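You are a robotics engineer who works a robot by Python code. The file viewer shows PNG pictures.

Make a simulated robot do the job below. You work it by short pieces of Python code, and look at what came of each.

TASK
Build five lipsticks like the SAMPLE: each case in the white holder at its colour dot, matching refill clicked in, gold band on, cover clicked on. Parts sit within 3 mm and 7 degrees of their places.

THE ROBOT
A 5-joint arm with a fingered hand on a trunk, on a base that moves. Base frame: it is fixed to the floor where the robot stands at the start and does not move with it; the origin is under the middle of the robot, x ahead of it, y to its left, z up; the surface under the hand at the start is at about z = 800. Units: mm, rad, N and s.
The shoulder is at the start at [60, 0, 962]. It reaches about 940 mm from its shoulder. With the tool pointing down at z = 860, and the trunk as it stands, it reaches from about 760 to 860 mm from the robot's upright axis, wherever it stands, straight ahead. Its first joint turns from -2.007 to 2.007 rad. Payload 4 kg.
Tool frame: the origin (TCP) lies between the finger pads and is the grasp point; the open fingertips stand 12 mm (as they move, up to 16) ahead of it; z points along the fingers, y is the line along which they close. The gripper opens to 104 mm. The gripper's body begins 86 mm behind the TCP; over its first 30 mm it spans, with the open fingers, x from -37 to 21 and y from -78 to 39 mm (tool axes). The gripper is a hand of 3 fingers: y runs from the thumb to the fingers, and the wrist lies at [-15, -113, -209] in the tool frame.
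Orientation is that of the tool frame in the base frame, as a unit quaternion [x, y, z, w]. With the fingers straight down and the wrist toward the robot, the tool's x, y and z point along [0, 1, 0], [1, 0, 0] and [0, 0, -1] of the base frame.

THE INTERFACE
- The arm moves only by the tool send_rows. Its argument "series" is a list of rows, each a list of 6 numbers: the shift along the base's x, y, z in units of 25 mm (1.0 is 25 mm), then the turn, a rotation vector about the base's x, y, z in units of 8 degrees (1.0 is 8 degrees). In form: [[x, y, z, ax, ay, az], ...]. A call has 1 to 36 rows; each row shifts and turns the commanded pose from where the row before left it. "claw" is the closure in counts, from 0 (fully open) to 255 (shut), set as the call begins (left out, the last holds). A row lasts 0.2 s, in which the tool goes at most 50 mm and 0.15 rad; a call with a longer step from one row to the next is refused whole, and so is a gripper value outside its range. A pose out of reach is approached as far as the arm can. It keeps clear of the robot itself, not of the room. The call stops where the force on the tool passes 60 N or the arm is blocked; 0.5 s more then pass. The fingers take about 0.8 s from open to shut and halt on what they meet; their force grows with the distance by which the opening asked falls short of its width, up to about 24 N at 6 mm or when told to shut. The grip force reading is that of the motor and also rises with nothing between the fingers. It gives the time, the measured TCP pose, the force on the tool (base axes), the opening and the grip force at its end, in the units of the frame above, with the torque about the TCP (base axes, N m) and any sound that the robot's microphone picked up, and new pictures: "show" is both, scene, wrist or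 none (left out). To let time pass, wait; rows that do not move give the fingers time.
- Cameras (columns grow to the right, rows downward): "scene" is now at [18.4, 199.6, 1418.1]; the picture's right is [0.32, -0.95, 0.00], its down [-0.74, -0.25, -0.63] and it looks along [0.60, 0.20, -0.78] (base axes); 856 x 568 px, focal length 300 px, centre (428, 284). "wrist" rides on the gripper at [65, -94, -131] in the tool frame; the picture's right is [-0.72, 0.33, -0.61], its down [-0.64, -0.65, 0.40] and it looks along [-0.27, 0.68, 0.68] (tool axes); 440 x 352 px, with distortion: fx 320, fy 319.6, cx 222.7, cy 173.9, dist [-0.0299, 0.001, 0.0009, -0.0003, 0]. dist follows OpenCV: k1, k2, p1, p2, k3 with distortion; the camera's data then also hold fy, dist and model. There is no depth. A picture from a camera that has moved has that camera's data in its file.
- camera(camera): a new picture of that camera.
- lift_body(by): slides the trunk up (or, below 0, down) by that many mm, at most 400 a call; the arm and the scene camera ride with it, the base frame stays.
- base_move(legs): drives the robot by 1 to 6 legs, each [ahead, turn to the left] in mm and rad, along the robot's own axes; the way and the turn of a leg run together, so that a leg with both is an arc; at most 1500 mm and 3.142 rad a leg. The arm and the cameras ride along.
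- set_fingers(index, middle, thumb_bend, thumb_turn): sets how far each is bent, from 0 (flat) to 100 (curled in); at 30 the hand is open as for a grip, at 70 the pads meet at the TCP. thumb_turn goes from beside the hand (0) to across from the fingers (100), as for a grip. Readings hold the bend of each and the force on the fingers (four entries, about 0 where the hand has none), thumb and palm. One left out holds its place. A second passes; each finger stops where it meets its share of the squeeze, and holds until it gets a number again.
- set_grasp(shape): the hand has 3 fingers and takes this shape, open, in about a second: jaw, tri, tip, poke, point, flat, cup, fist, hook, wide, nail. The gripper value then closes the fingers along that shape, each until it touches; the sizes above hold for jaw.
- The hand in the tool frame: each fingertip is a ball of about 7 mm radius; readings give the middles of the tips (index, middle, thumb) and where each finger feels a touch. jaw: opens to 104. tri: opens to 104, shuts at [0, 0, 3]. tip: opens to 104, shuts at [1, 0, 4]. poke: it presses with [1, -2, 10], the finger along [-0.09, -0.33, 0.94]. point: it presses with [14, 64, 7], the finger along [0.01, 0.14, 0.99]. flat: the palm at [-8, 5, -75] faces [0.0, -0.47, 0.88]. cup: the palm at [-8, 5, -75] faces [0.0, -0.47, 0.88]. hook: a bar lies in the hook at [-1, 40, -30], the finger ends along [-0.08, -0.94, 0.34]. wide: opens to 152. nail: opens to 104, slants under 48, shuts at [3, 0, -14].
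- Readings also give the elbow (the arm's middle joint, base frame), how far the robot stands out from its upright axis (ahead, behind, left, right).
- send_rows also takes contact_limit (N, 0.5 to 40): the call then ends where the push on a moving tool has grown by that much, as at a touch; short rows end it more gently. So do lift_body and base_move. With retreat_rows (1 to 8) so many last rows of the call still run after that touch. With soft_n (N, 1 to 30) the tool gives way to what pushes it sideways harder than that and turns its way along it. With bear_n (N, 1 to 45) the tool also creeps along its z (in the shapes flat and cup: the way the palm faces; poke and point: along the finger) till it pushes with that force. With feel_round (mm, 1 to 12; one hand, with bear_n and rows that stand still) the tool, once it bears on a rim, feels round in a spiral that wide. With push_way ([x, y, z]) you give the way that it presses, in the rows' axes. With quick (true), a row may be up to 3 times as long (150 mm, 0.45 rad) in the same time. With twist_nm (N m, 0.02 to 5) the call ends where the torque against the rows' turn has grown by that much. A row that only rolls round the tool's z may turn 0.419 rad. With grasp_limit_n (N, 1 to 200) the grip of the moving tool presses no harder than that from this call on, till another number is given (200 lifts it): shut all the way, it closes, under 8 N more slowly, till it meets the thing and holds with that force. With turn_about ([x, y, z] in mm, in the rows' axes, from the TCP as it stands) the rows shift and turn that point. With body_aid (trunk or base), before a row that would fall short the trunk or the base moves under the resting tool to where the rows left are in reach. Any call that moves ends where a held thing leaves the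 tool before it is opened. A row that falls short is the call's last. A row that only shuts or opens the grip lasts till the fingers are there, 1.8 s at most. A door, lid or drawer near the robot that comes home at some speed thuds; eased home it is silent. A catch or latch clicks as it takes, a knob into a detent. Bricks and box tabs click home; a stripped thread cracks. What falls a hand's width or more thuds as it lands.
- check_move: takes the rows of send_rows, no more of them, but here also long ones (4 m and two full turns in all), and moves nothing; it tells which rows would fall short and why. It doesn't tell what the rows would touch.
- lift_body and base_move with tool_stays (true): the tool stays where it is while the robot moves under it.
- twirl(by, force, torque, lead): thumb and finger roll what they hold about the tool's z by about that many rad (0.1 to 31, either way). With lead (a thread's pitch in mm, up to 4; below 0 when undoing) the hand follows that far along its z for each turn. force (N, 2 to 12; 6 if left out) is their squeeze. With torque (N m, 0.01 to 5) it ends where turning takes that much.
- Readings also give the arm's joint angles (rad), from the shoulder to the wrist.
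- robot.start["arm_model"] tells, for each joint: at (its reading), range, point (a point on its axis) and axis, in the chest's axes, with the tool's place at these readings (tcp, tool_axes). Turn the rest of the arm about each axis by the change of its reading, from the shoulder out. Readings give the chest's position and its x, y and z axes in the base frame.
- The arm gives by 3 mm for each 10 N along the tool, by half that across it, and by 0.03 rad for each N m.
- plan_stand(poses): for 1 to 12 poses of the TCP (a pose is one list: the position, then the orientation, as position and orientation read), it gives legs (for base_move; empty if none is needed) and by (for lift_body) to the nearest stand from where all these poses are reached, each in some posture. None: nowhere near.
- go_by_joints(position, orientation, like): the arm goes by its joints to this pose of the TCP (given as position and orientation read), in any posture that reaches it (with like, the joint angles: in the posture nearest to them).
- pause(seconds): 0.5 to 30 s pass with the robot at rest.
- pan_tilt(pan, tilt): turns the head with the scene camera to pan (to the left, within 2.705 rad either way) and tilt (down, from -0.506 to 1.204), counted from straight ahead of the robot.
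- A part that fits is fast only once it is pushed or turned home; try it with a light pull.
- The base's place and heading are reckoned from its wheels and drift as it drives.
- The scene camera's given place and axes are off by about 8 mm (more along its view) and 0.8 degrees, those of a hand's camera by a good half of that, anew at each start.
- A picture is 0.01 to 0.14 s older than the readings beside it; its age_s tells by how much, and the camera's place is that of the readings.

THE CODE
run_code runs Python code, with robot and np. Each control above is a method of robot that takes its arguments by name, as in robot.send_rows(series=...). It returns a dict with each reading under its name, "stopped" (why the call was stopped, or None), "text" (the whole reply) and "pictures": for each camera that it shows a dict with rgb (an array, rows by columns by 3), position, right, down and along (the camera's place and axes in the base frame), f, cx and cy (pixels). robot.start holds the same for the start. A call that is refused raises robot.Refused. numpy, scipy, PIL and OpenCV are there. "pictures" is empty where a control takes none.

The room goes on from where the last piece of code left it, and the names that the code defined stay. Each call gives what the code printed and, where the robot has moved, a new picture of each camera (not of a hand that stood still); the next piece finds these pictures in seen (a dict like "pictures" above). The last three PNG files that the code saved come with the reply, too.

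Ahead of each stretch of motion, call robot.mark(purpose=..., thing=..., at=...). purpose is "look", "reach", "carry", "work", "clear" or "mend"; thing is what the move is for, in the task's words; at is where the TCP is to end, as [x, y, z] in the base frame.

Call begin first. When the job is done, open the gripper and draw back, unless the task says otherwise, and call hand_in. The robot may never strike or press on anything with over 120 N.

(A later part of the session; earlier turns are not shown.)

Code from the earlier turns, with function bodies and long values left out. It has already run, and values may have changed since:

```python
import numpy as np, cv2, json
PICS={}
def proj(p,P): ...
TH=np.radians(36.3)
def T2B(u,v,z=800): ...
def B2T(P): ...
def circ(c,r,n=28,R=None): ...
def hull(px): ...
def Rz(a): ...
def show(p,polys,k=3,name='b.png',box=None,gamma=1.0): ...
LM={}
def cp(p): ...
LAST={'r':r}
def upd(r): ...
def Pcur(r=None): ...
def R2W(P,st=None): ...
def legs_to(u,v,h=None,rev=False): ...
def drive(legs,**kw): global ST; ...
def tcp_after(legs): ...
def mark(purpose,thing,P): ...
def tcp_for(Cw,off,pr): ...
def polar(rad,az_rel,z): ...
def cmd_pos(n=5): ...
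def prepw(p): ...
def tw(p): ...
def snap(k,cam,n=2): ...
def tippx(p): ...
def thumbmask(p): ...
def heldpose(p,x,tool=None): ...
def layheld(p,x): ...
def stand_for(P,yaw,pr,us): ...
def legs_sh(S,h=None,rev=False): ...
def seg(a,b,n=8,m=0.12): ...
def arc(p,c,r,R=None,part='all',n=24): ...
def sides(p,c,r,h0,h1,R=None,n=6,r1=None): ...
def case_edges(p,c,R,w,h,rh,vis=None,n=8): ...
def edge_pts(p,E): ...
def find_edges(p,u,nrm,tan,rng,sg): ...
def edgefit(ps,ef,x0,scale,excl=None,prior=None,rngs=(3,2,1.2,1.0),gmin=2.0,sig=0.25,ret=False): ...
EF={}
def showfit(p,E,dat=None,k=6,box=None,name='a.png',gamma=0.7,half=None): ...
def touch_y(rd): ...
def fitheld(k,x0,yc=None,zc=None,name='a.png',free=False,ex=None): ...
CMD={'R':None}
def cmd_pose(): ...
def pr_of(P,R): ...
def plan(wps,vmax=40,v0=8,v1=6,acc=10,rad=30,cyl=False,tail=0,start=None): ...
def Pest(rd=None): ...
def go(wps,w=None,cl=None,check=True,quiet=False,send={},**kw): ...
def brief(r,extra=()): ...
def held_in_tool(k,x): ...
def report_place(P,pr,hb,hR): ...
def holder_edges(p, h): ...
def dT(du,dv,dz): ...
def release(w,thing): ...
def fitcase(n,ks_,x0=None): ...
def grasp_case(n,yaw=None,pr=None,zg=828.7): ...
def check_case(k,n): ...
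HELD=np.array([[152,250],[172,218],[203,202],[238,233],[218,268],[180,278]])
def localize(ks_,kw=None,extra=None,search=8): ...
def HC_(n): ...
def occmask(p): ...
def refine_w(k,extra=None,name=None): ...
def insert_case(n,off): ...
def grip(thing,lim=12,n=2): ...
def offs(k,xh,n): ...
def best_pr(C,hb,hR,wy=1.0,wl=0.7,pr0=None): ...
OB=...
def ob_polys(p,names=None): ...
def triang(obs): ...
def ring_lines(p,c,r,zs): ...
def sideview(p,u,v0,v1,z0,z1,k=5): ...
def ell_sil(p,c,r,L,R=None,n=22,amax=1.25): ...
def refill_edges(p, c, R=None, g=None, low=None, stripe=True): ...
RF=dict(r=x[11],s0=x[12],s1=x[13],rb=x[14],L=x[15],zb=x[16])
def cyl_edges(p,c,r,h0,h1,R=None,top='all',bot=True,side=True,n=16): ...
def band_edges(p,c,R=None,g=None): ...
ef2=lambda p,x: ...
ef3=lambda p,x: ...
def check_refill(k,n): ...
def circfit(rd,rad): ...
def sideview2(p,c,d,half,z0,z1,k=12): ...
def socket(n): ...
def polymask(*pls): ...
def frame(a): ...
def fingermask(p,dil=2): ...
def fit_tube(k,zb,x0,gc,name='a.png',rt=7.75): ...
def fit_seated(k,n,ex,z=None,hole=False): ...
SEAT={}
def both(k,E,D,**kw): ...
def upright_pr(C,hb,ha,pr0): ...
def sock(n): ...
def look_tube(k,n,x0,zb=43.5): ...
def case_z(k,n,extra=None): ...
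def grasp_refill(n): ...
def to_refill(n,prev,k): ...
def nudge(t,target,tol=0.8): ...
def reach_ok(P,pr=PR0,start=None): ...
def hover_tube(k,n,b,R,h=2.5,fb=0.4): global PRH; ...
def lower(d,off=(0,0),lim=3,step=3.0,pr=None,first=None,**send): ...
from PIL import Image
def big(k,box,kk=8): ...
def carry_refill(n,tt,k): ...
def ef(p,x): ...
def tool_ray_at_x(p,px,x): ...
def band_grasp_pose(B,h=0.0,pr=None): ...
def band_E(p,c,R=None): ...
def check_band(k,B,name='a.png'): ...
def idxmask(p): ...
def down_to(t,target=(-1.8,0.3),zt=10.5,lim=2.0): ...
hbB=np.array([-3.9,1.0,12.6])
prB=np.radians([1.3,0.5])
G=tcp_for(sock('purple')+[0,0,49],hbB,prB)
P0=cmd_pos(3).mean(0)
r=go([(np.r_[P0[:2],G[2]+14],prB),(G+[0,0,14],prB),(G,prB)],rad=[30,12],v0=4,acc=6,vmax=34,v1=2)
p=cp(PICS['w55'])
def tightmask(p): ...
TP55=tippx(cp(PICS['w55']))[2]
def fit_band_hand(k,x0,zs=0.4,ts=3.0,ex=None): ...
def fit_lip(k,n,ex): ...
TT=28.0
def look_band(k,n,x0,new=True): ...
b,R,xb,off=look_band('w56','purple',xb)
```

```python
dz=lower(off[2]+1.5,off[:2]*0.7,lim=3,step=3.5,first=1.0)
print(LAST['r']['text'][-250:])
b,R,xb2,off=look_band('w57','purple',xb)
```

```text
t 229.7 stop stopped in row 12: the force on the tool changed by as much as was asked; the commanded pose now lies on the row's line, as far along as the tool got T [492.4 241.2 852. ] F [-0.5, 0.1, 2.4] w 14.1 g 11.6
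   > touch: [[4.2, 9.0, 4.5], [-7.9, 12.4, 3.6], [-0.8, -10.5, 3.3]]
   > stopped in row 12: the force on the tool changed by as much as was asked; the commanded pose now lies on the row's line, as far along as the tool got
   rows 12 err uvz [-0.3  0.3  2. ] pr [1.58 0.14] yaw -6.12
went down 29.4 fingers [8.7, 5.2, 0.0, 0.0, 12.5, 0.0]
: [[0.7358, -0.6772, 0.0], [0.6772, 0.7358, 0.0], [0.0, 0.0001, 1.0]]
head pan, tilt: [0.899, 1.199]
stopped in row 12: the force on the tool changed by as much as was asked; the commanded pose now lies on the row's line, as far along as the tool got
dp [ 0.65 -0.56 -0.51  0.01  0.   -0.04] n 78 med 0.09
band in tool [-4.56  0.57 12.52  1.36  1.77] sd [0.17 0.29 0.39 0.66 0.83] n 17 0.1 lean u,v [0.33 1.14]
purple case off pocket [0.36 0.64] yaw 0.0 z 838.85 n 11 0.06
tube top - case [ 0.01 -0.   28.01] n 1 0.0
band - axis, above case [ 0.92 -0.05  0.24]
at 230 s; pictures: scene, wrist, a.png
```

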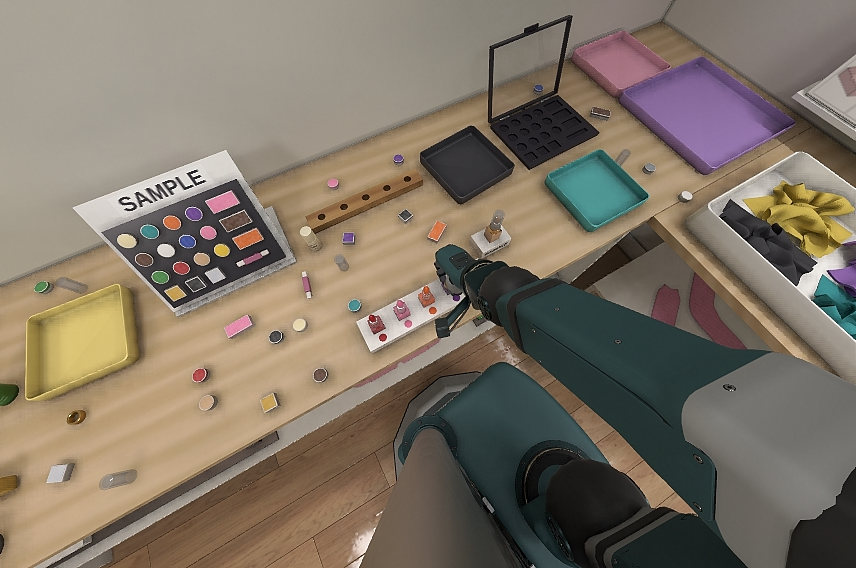

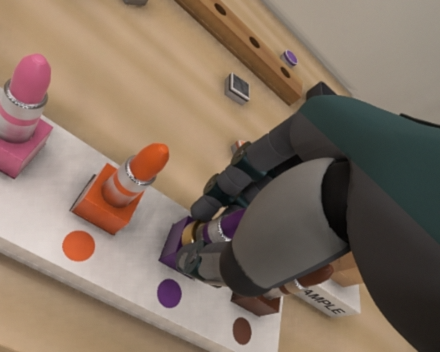

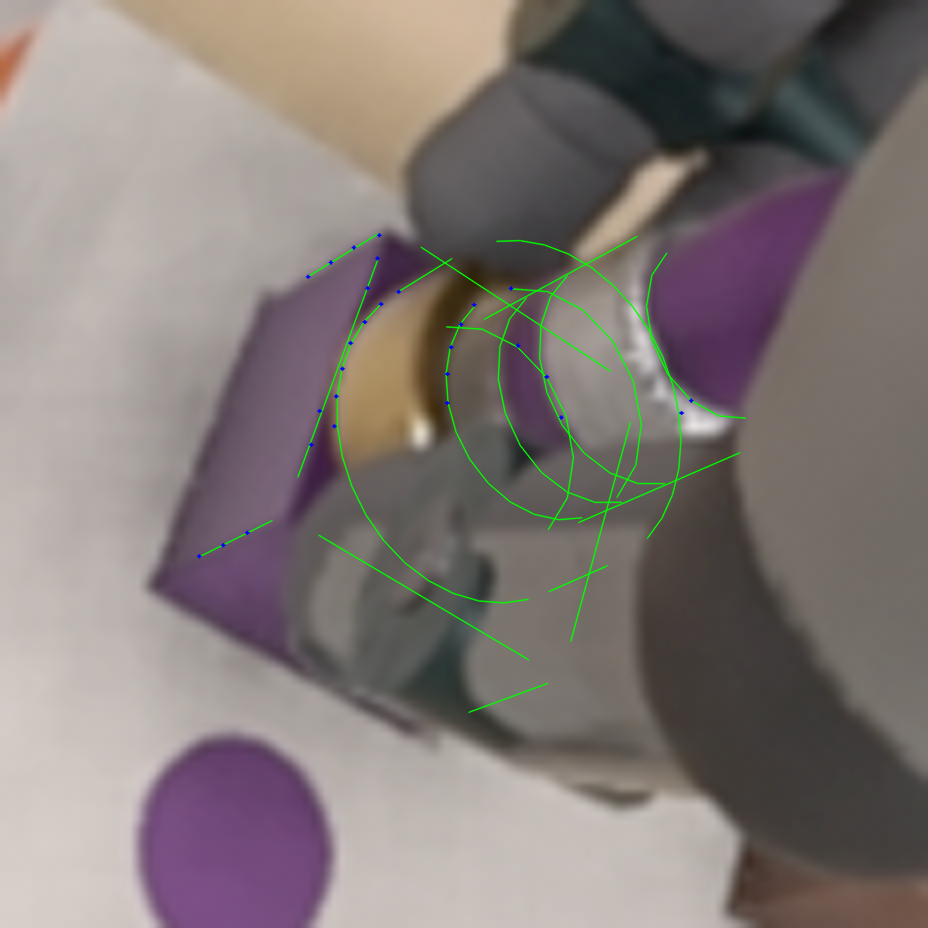

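```python
print(OB)
for k,v in PICS.items():
    try:
        p=cp(v); print(k,v['st'],B2T(p['position']).round(0),end=' | ')
    except Exception as e: print(k,'err',end=' | ')
print()
```

```text
{'pinkstick': [(548, 1217, 13.5, 36), (548, 1217, 11.5, 51), (548, 1217, 10, 60)], 'tanstick': [(548, 1148, 11.5, 36), (548, 1148, 10, 51), (548, 1148, 8, 61)], 'quad': [(537, 557, 1259, 1311, 56)], 'mascara': [(631, 1217, 10.5, 90)], 'teal': [(621, 645, 1124, 1175, 72)], 'sun': [(621, 645, 1266, 1308, 74)], 'base': [(621, 645, 1335, 1372, 55), (633, 1353, 9, 78)], 'polish': [(538, 560, 1062, 1100, 36), (549, 1081, 7, 60)], 'jar': [(466, 1106, 23, 38)], 'clearcap': [(465, 1229, 11.5, 27)], 'pinkcap': [(465, 1284, 13.5, 27)], 'redcap': [(465, 1340, 11, 27)], 'redstick': [(548, 1353, 10, 65)], 'cream': [(714, 1210, 23, 68)], 'primer': [(703, 728, 1119, 1161, 68), (715, 1140, 9, 94)], 'mist': [(714, 1074, 18, 81), (714, 1074, 11, 108)], 'ivory': [(727, 443, 13, 80)], 'sample': [(548, 96, 13, 116), (523, 573, 59, 134, 30)]}
s0 0 [ 127.  152. 1425.] | w0 0 [ 577.   25. 1091.] | s1 0 [ 118.  220. 1428.] | s2 0 [  80.  101. 1428.] | s3 0 [  48.  238. 1410.] | s4 0 [ 108.  190. 1404.] | s5 1 [ 212.  233. 1404.] | w1 1 [ 690.   98. 1092.] | w2 1 [ 781.   61. 1003.] | s6 1 [ 212.  233. 1404.] | w3 1 [796.  59. 987.] | s7 1 [ 212.  233. 1404.] | w4 1 [797.  60. 963.] | w5 1 [796.  60. 963.] | w6 1 [796.  60. 963.] | w7 1 [ 280.  285. 1086.] | s8 1 [ 212.  233. 1404.] | w8 2 [ 404.  466. 1085.] | s9 2 [ 322.  494. 1404.] | w9 2 [393. 470. 990.] | s10 2 [ 322.  495. 1404.] | w10 2 [395. 470. 969.] | w11 2 [558. 408. 966.] | s11 2 [ 322.  495. 1404.] | w12 2 [558. 407. 967.] | w13 2 [ 390.  303. 1081.] | s12 2 [ 322.  495. 1404.] | w14 3 [ 397.  303. 1081.] | s13 3 [ 226.  414. 1404.] | w15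 3 [396. 297. 994.] | w16 3 [447. 803. 959.] | s14 3 [ 226.  414. 1404.] | w17 3 [448. 803. 960.] | w18 3 [394. 255. 985.] | w19 3 [397. 258. 986.] | s15 4 [ 320. 1166. 1404.] | w20 4 [ 503. 1089. 1071.] | w21 4 [ 505. 1103.  968.] | s16 4 [ 321. 1165. 1404.] | w22 4 [ 423. 1146. 1028.] | s17 4 [ 320. 1166. 1404.] | s18 5 [ 300.  404. 1404.] | w23 5 [ 403.  385. 1029.] | w24 5 [395. 410. 991.] | s19 6 [ 254.  918. 1404.] | w25 6 [ 302.  995. 1063.] | s21 7 [ 207.  958. 1404.] | w27 7 [ 231. 1045. 1062.] | w26 7 [ 397. 1159. 1018.] | s20 7 [ 207.  958. 1404.] | w28 7 [ 360. 1121.  986.] | w29 7 [ 380. 1164. 1024.] | w30 7 [ 379. 1161.  966.] | w31 7 [ 273. 1017. 1043.] | s22 7 [ 207.  958. 1404.] | s23 8 [ 316.  354. 1404.] | w32 8 [ 403.  341. 1044.] | w33 8 [390. 351. 989.] | w34 8 [678. 453. 987.] | s24 8 [ 317.  354. 1404.] | w35 8 [678. 453. 986.] | w36 8 [ 390.  355. 1026.] | w37 8 [ 383.  355. 1017.] | w38 8 [383. 355. 995.] | w39 8 [383. 355. 999.] | w40 8 [681. 404. 988.] | s25 9 [ 310.  385. 1404.] | w41 9 [ 376.  436. 1049.] | w42 9 [ 377.  435. 1022.] | w43 9 [ 377.  434. 1018.] | w44 9 [ 378.  432. 1020.] | w45 9 [701. 260. 988.] | w46 9 [ 385.  394. 1024.] | w47 9 [ 382.  396. 1020.] | w48 9 [688. 357. 987.] | w49 9 [ 399.  312. 1021.] | w50 9 [697. 307. 988.] | w51 9 [ 414.  267. 1021.] | w52 9 [ 422.  265. 1026.] | w53 9 [451. 406. 949.] | w54 9 [452. 407. 948.] | w55 9 [ 399.  313. 1036.] | w56 9 [ 400.  313. 1017.] | w57 9 [400. 313. 987.] | 
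at 230 s; pictures: none, as the robot has not moved
```

```python
p=cp(PICS['s15']); show(p,[],k=2,name='a.png',gamma=0.8)
p=cp(PICS['s22']); show(p,[],k=2,name='b.png',gamma=0.8)
ims=[show(cp(PICS[k]),[],k=2,name=None,gamma=0.8) for k in ['w20','w26','w25','w31']]
Image.fromarray(np.vstack([np.hstack(ims[:2]),np.hstack(ims[2:])])).save('c.png')
```

```text
at 230 s; pictures: a.png, b.png, c.png
```

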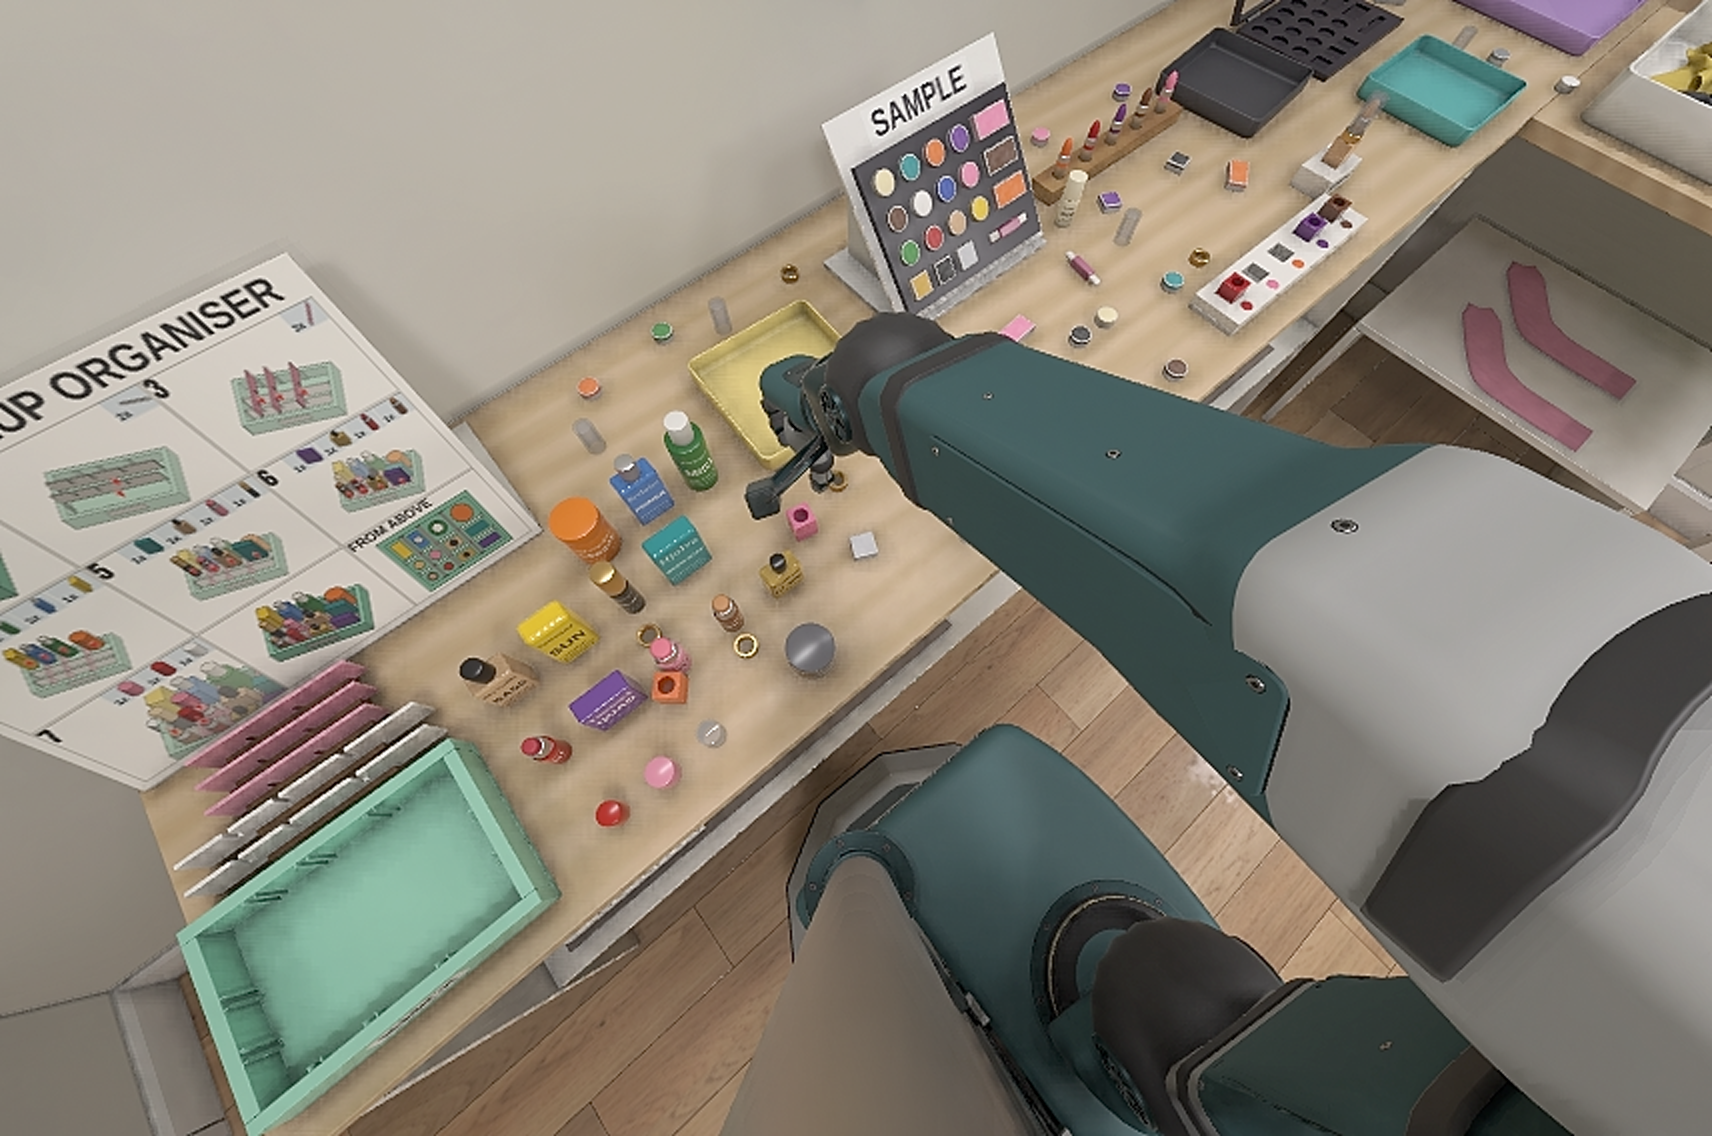

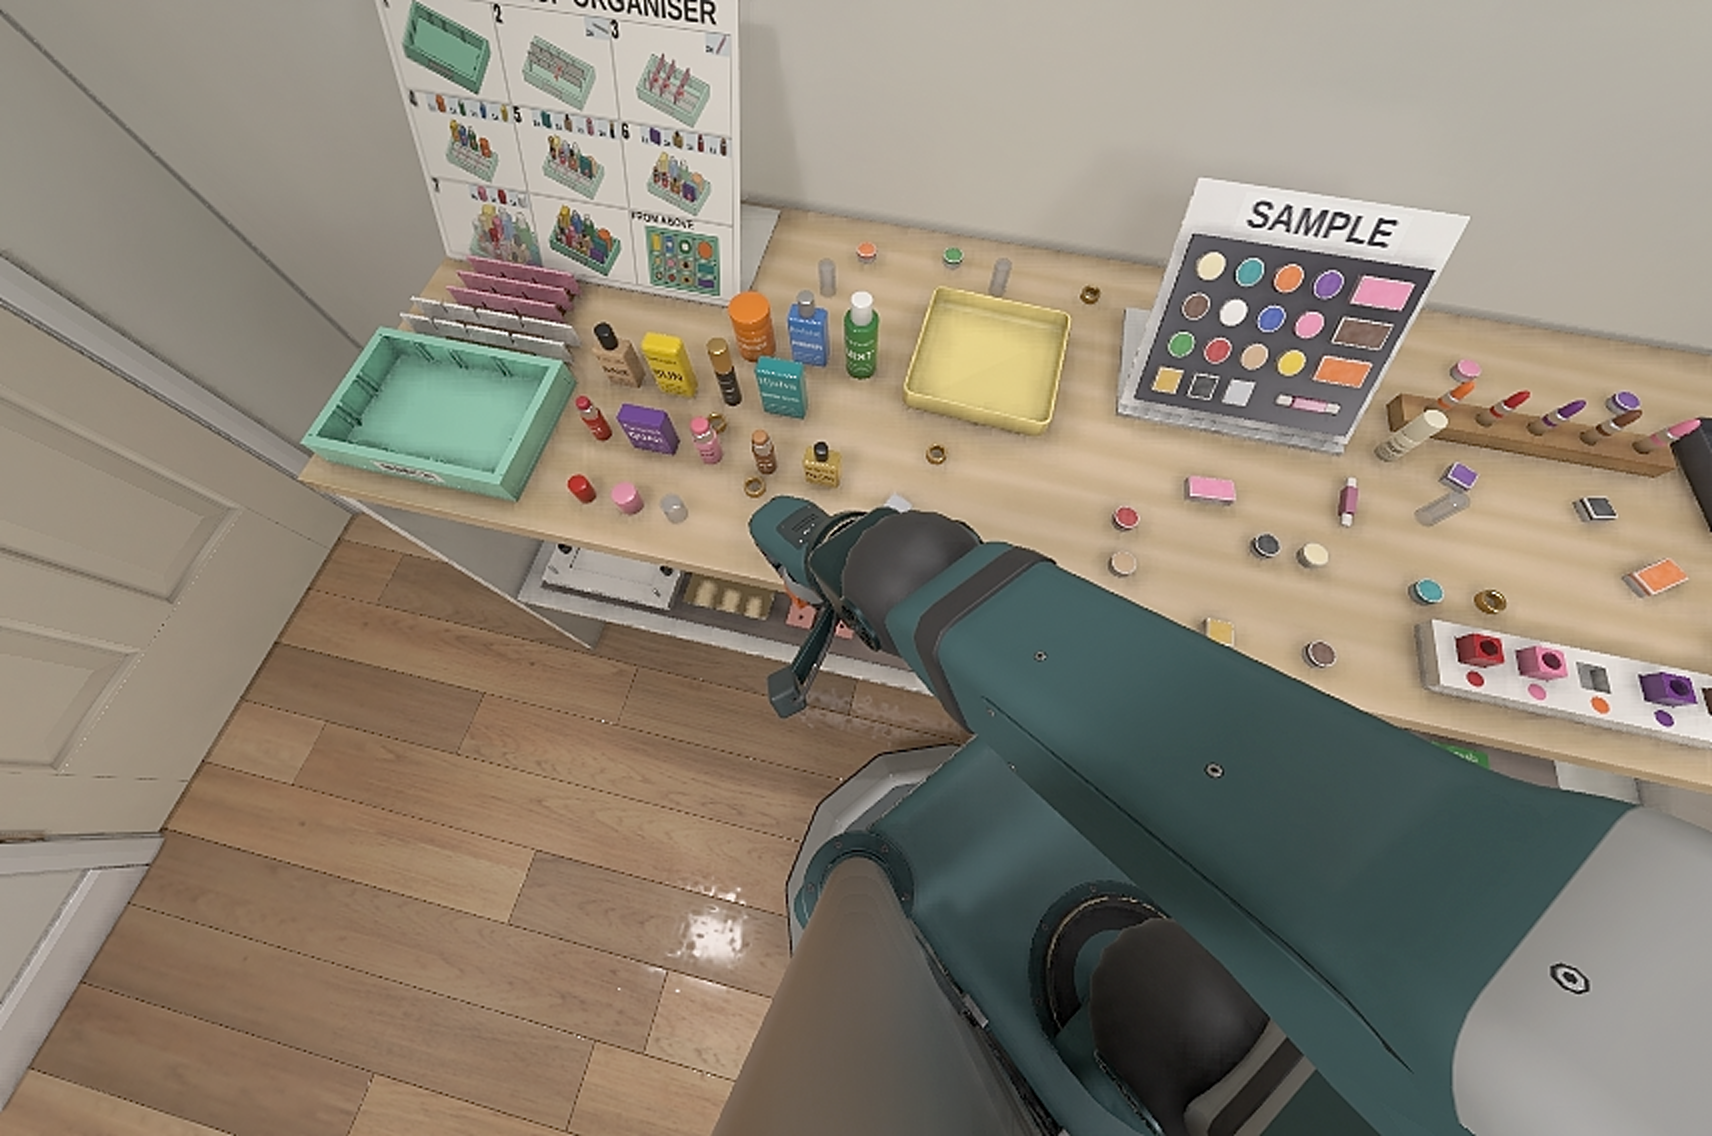

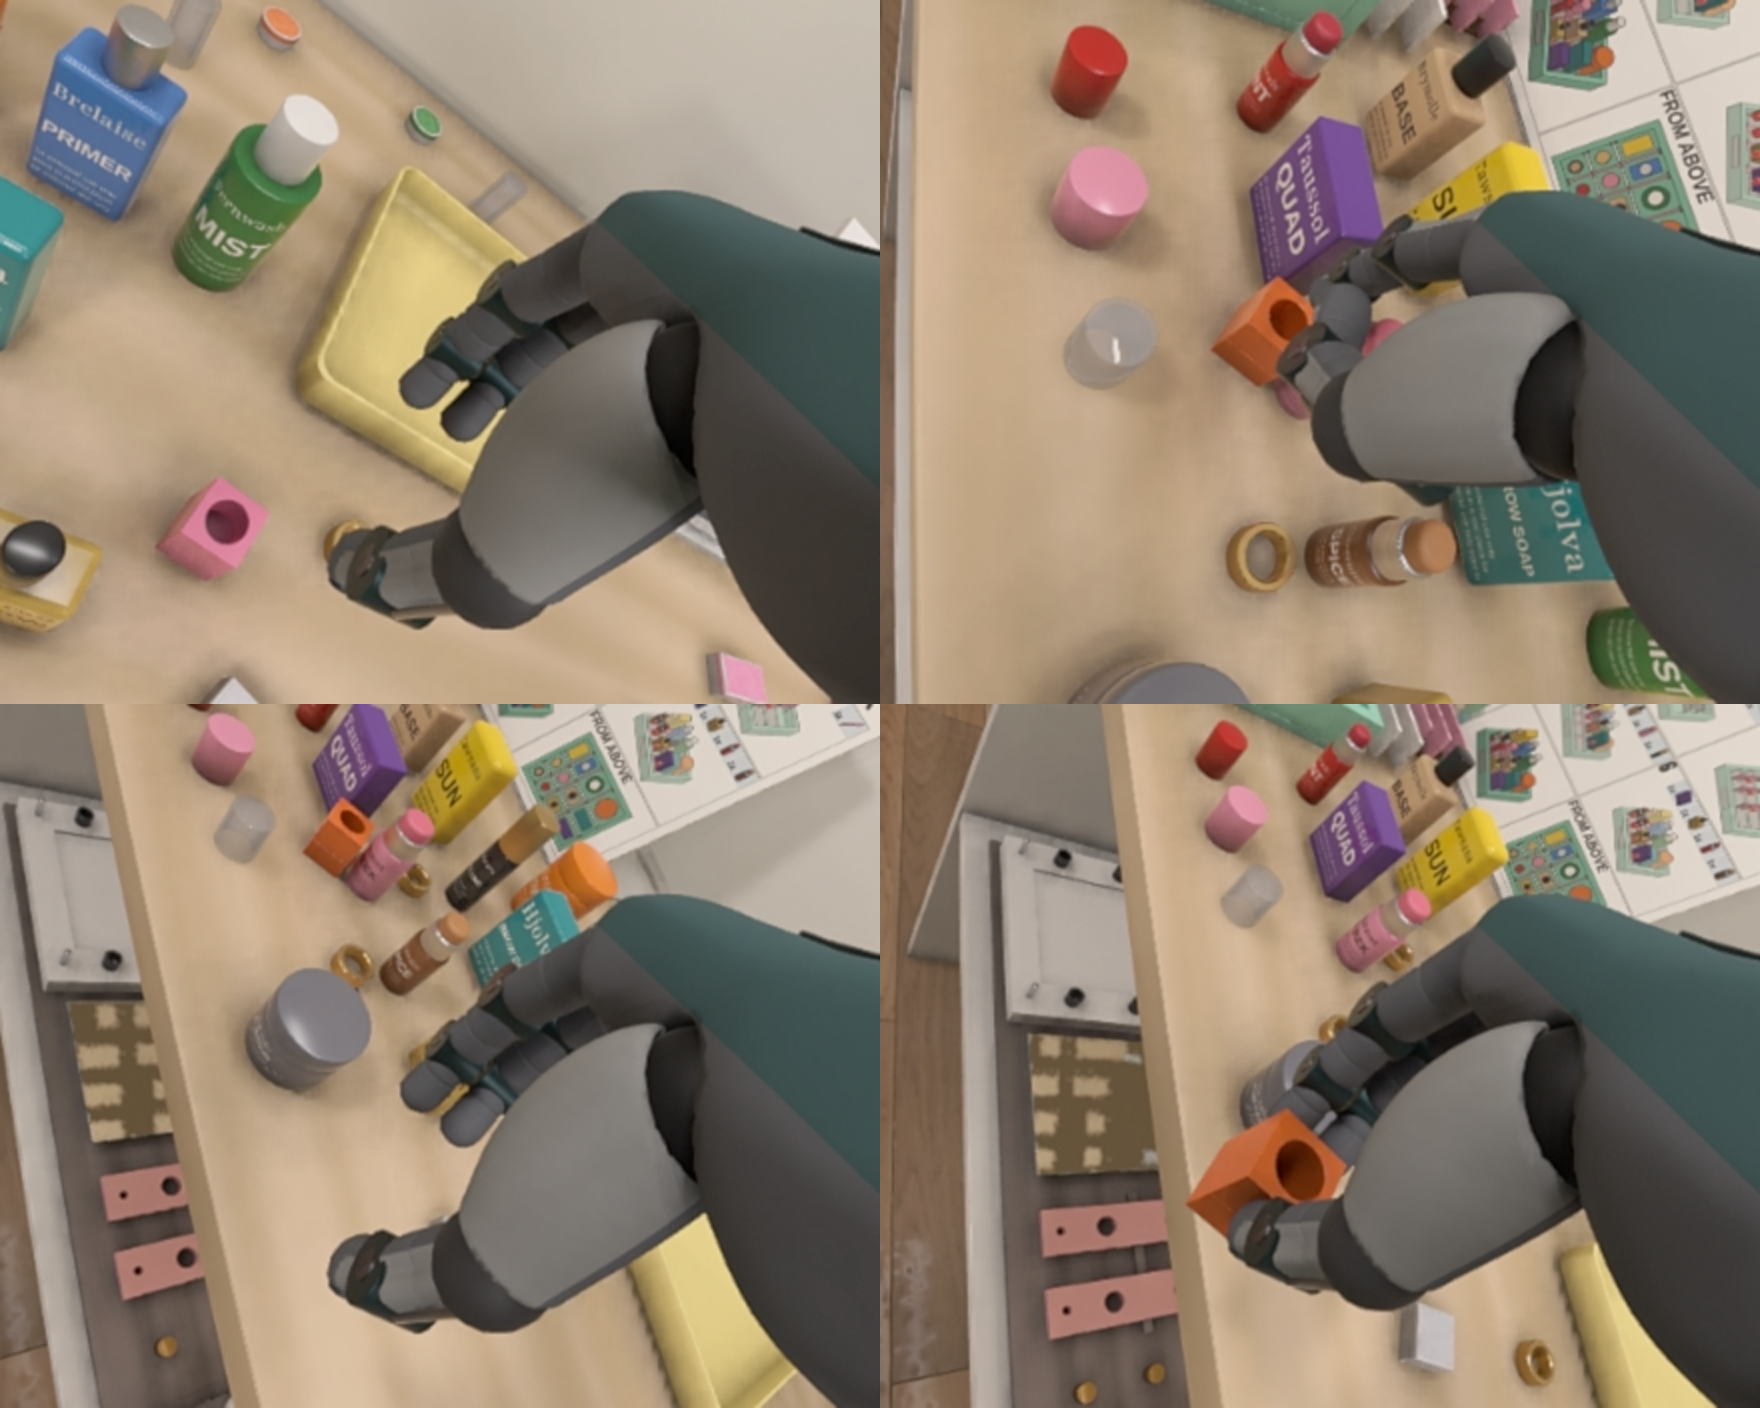

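```python
for k,v in LM.items():
    if k[0]=='P': print(k,B2T(np.array(v['P'] if isinstance(v,dict) and 'P' in v else v)).round(0) if not isinstance(v,dict) or 'P' in v else v.keys(),end='; ')
print()
tipT=np.array([10,106,-22.])
for pit in (-62,-55):
  pr=np.radians([pit,0])
  for R_,z in [(389,925),(389,807),(328,807),(483,807),(483,900),(442,807)]:
    P=tcp_for(R2W(polar(R_,80,z)),tipT,pr); print(pit,R_,z,reach_ok(P,pr))
```

```text
P_pink [873. 345. 813.]; P_purple [866. 167. 813.]; P_teal [555. 426. 814.]; P_cream [571. 540. 813.]; P_brown [459. 539. 814.]; P_black [571. 590. 813.]; P_red [570. 740. 813.]; P_tan [514. 739. 813.]; P_blue [ 906. -310.  813.]; P_gray [ 530. -376.  813.]; P_white [ 422. -389.  813.]; P_green [917. 993. 813.]; P_orange [ 900. 1110.  813.]; 
-62 389 925 (True, 'every row is in reach\nfingertips at the last pose, as now bent (base frame): [[197.0, 470.0, 995.0], [207.0, 4')
-62 389 807 (True, 'every row is in reach\nfingertips at the last pose, as now bent (base frame): [[197.0, 470.0, 877.0], [207.0, 4')
-62 328 807 (True, 'every row is in reach\nfingertips at the last pose, as now bent (base frame): [[148.0, 434.0, 877.0], [158.0, 4')
-62 483 807 (True, 'every row is in reach\nfingertips at the last pose, as now bent (base frame): [[272.0, 526.0, 877.0], [283.0, 5')
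-62 483 900 (True, 'every row is in reach\nfingertips at the last pose, as now bent (base frame): [[272.0, 526.0, 970.0], [283.0, 5')
-62 442 807 (True, 'every row is in reach\nfingertips at the last pose, as now bent (base frame): [[239.0, 502.0, 877.0], [250.0, 4')
-55 389 925 (True, 'every row is in reach\nfingertips at the last pose, as now bent (base frame): [[190.0, 466.0, 986.0], [201.0, 4')
-55 389 807 (True, 'every row is in reach\nfingertips at the last pose, as now bent (base frame): [[190.0, 466.0, 868.0], [201.0, 4')
-55 328 807 (True, 'every row is in reach\nfingertips at the last pose, as now bent (base frame): [[141.0, 429.0, 868.0], [151.0, 4')
-55 483 807 (True, 'every row is in reach\nfingertips at the last pose, as now bent (base frame): [[265.0, 522.0, 868.0], [276.0, 5')
-55 483 900 (True, 'every row is in reach\nfingertips at the last pose, as now bent (base frame): [[265.0, 522.0, 961.0], [276.0, 5')
-55 442 807 (True, 'every row is in reach\nfingertips at the last pose, as now bent (base frame): [[232.0, 497.0, 868.0], [243.0, 4')
at 230 s; pictures: scene, wrist
```

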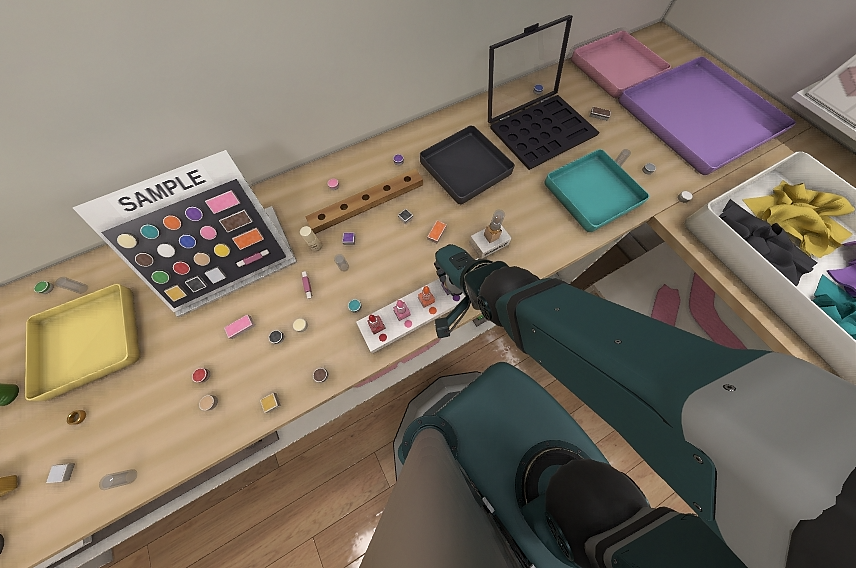

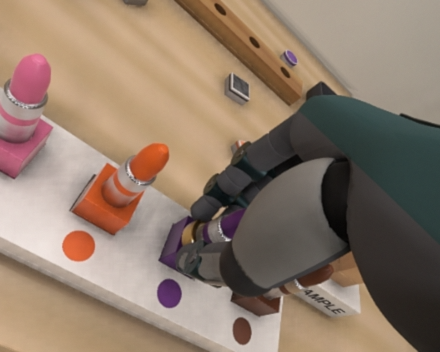

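```python
PRF=np.radians([-62,0])
G=tcp_for(R2W(polar(389,80,930)),tipT,PRF)
release(36,'gold band')
mark('clear','gold band',G)
P0=cmd_pos(3).mean(0)
r=go([(P0+[0,0,70],None),(G,PRF)],rad=20,v0=6,vmax=44,v1=8,acc=8)
mark('reach','gold band between the bottles',Pcur())
r=upd(robot.set_fingers(index=0,middle=100)); brief(r,['fingertips','bend'])
snap('w58','wrist',3); snap('s26','scene',2); print(LAST['r']['fingertips'],LAST['r']['bend'],LAST['r']['joint angles'])
```

```text
t 230.8 stop None T [492.6 241.2 851.7] F [-0.01, -0.19, 0.86] w 34.6 g 0.2 finger forces: [0.0, 0.0, 0.0, 0.0, 0.0, 0.1]
t 234.5 stop None T [ 428.4  257.5 1013.3] F [0.8, -0.5, -0.5] w 34.3 g 0.1
   rows 15 err uvz [0.1 1.2 0.1] pr [-61.8    0.28] yaw -4.83
t 235.8 stop None T [ 428.3  257.5 1013.7] F [-0.22, -0.07, -0.26] w 65.7 g 0.0 fingertips: [[7.9, 54.0, 3.3], [-10.3, 0.6, -6.7], [-0.1, -26.0, 3.2]] bend: [34.0, 74.0, 57.0, 100.0]
[[7.9, 54.0, 3.3], [-10.3, 0.6, -6.7], [-0.1, -26.0, 3.2]] [34.0, 74.0, 57.0, 100.0] [-1.335, 0.188, 0.0, 1.7, 0.0, 1.684, 0.005]
at 236 s; pictures: scene, wrist
```

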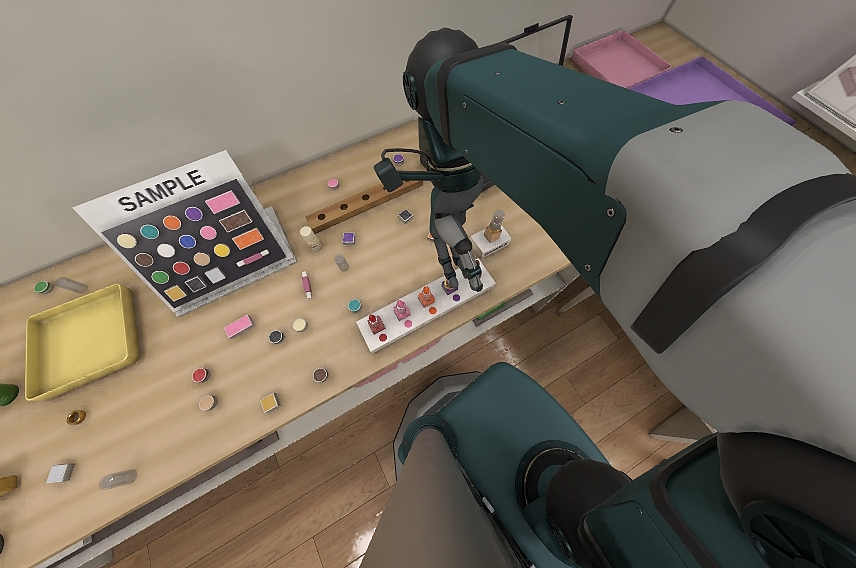

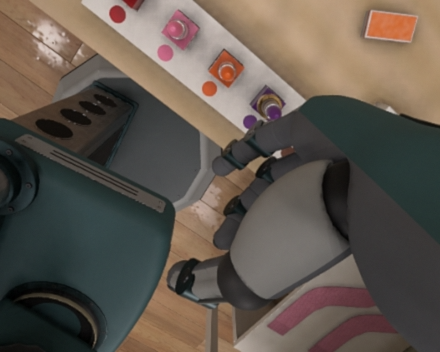

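```python
legs=legs_to(110,1075,-60,rev=True); print(legs)
mark('reach','gold band between the bottles',tcp_after(legs))
r=drive(legs); CMD['R']=None
print(r['fingertips'],r['bend'])
snap('s27','scene',3); snap('w59','wrist',3)
```

```text
[[0.0, -0.1736844278433702], [-749.2809913502938, 0.0], [0.0, 0.5374548158067414]]
t 242.3 stop None T [ 437.9 1123.1 1014. ] F [-0.3, 0.1, -0.7] w 97.6 g 0.1 robot x, y, heading: [-555.7, 902.1, -0.374] stands out: [286.0, 286.0, 497.0, 326.0]
base [ 107.1 1067.9  -59.6]
[[9.9, 85.0, -13.0], [-10.0, -7.6, -57.6], [-0.1, -26.0, 3.2]] [9.0, 100.0, 58.0, 100.0]
at 242 s; pictures: scene, wrist
```

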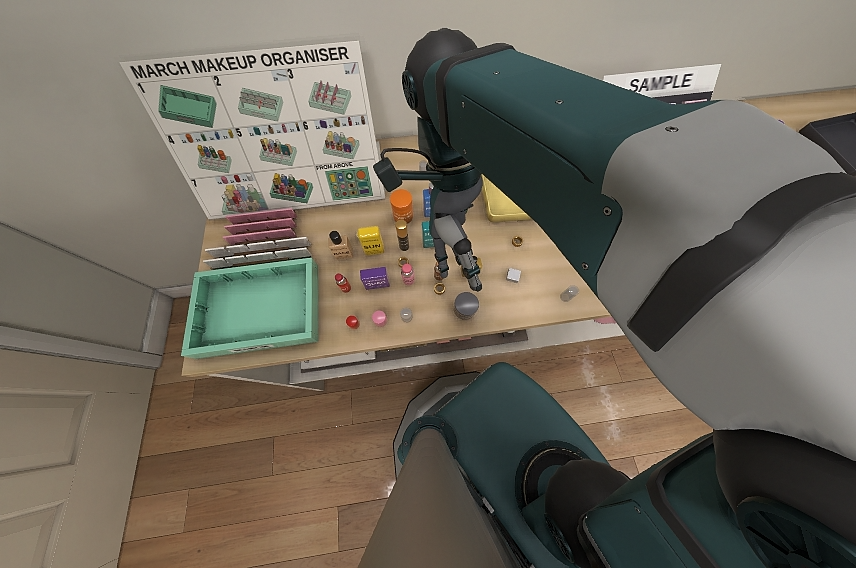

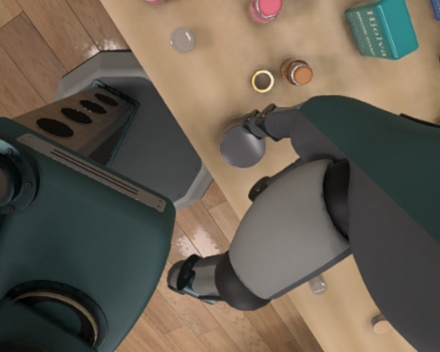

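```python
p=cp(PICS['s27']); show(p,ob_polys(p),k=5,box=(330,140,560,340),name='a.png',gamma=0.7)
p=cp(PICS['w59']); show(p,ob_polys(p),k=3,name='b.png',gamma=0.7)
```

```text
at 242 s; pictures: a.png, b.png
```

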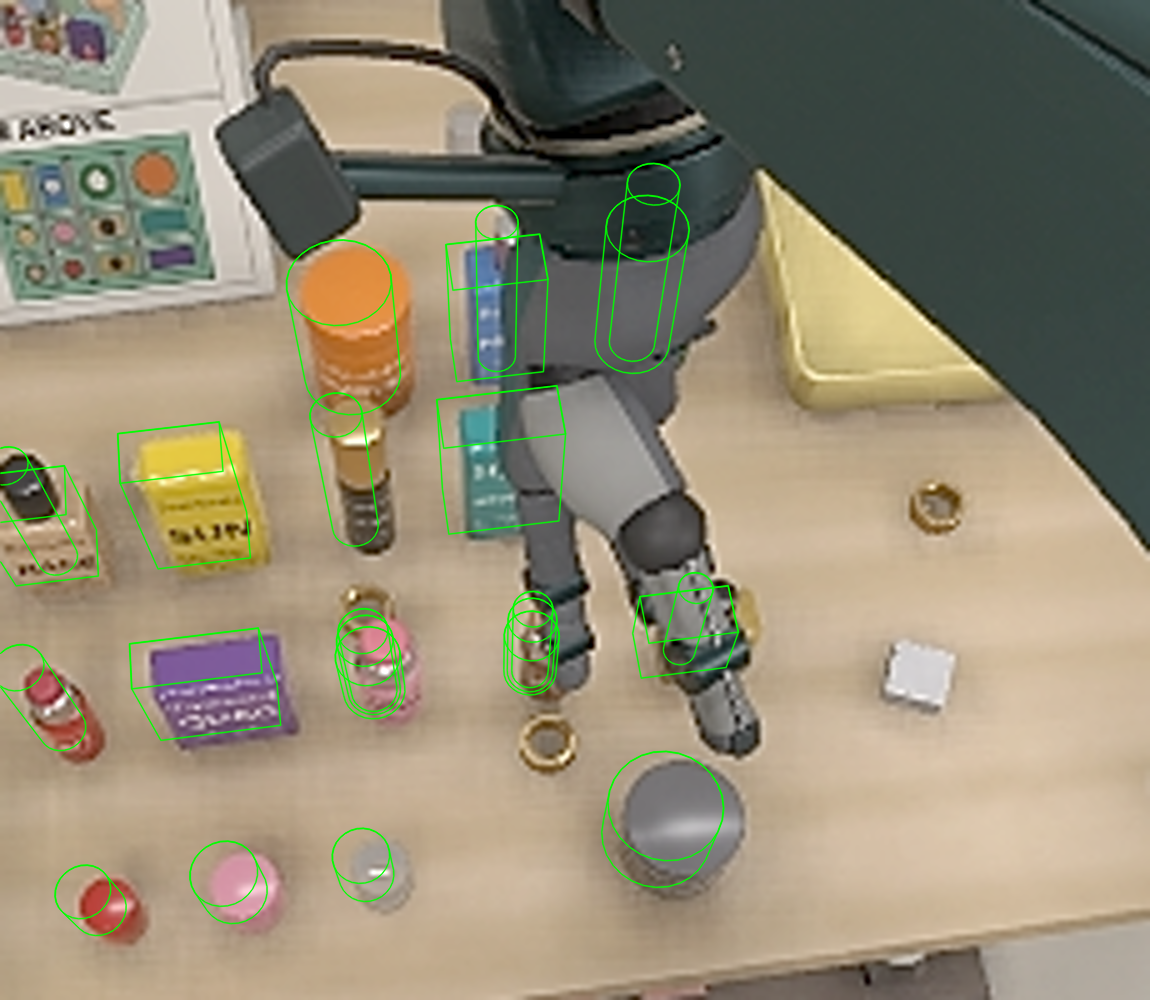

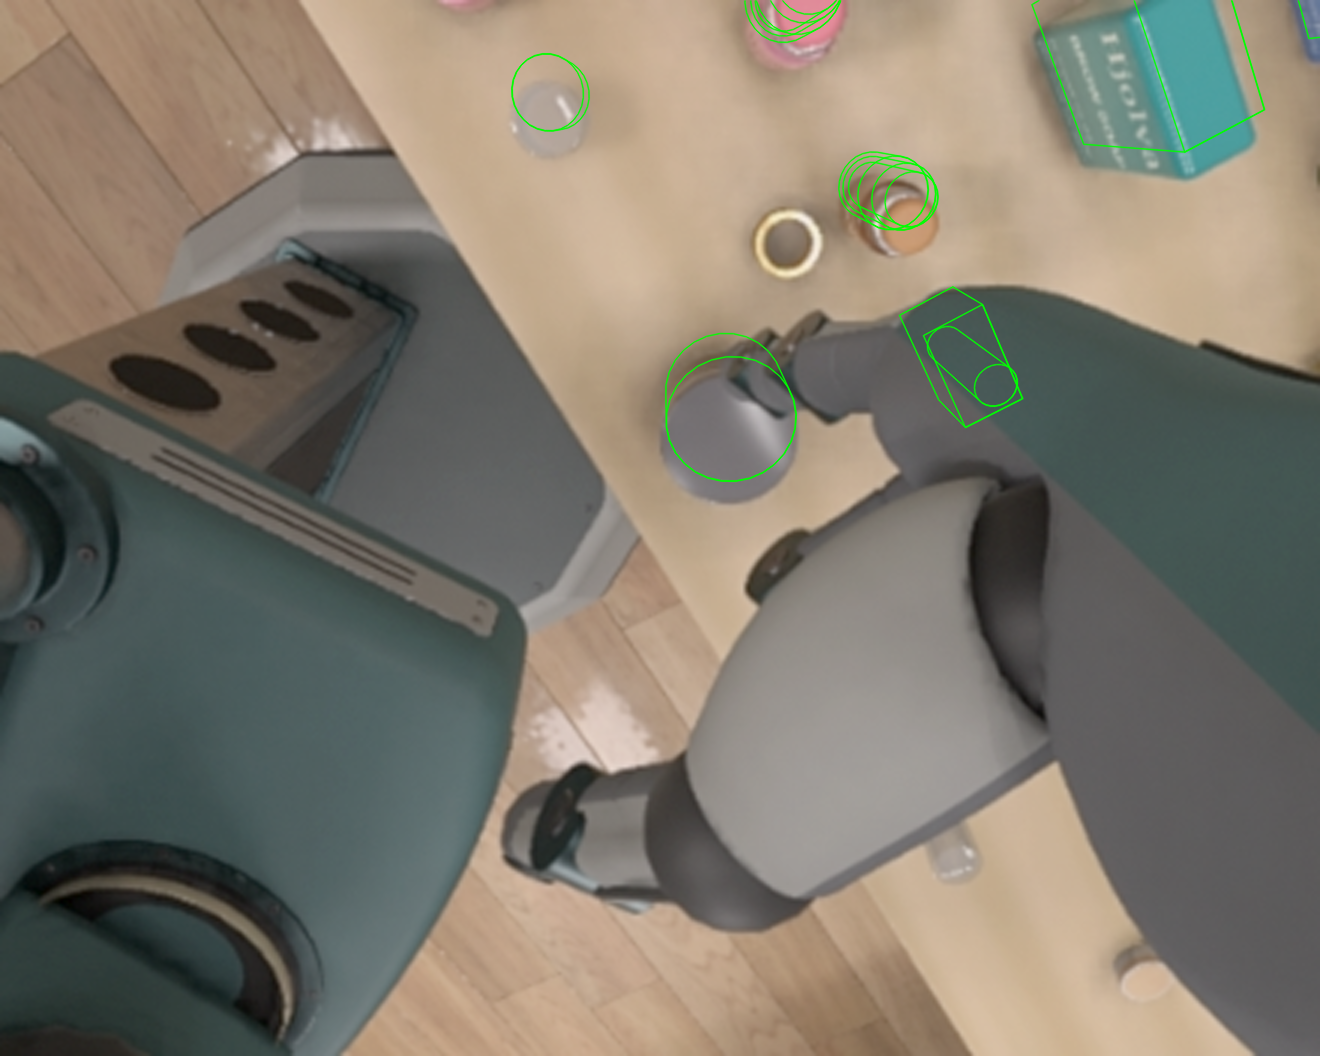

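```python
mark('reach','gold band between the bottles',Pcur())
r=upd(robot.set_fingers(index=0)); print(r['text'])
```

```text
clock: 243.2
position: [-330.2, 1150.5, 1014.7]
orientation: [0.259, 0.817, -0.492, -0.155]
ft_force: [-0.1, -0.2, 0.3]
mean force: [0.12, -0.26, 0.08]
moment: [0.01, -0.02, -0.01]
gripper_width: 97.8
finger_force: 0.0
shape: fingers
bend: [9.0, 100.0, 58.0, 100.0]
finger forces: [0.1, 0.0, 0.0, 0.0, 0.1, 0.0]
fingertips: [[11.4, 84.9, -12.9], [-10.0, -7.6, -57.6], [-0.1, -26.0, 3.2]]
joint angles: [-1.335, 0.194, 0.0, 1.698, 0.0, 1.688, 0.003]
elbow: [-440.7, 968.3, 1286.8]
trunk travel left (down, up): [-475.0, 515.0]
robot x, y, heading: [-555.6, 902.1, -0.374]
stands out: [286.0, 286.0, 497.0, 326.0]
chest position: [-556.0, 902.3, 962.3]
chest axes: [[0.9308, -0.3654, 0.0], [0.3654, 0.9308, -0.0002], [0.0001, 0.0002, 1.0]]
head pan, tilt: [0.899, 1.199]
at 243 s; pictures: scene, wrist
```

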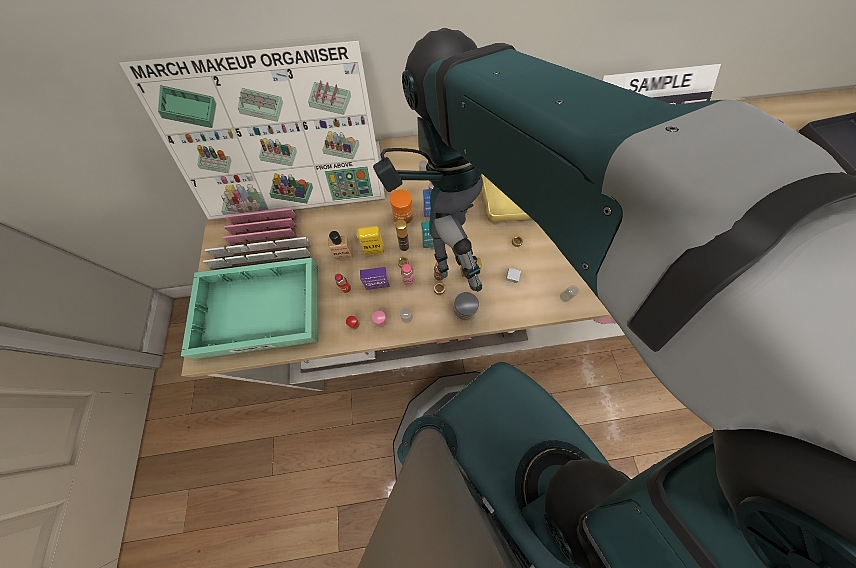

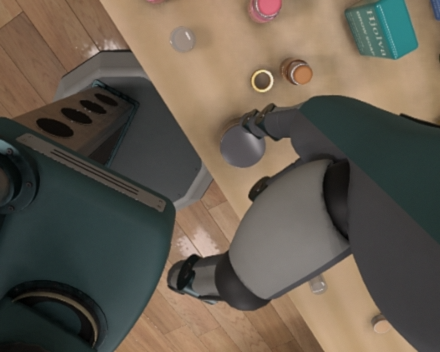

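```python
snap('s28','scene',4); snap('w60','wrist',4)
ps=cp(PICS['s28']); pw=cp(PICS['w60']); Pt,Rt=tw(PICS['w60'])
tips=np.array([[10.5,85,-13],[-10,-7.6,-57.6],[-0.1,-26,3.2]])@Rt.T+Pt
def ball(p,c,r=7):
    d=c-p['position']; d/=np.linalg.norm(d); F=frame(d); t=np.linspace(0,6.283,24); return proj(p,c+np.stack([r*np.cos(t),r*np.sin(t),0*t],1)@F.T)
def gridcrop(p,polys,box,k,gamma=0.6,step=10):
    im=show(p,polys,k=k,box=box,name=None,gamma=gamma)
    for x in range((box[0]//step+1)*step,box[2],step):
        X=int((x-box[0]+0.5)*k); cv2.line(im,(X,0),(X,10),(0,0,255),1); cv2.putText(im,str(x),(X-12,22),0,0.4,(0,0,255),1)
    for y in range((box[1]//step+1)*step,box[3],step):
        Y=int((y-box[1]+0.5)*k); cv2.line(im,(0,Y),(10,Y),(0,0,255),1); cv2.putText(im,str(y),(12,Y+4),0,0.4,(0,0,255),1)
    return im
Image.fromarray(gridcrop(ps,[ball(ps,t) for t in tips],(415,195,500,300),10)).save('a.png')
Image.fromarray(gridcrop(pw,[ball(pw,t) for t in tips],(225,60,345,215),7)).save('b.png')
```

```text
at 243 s; pictures: a.png, b.png
```

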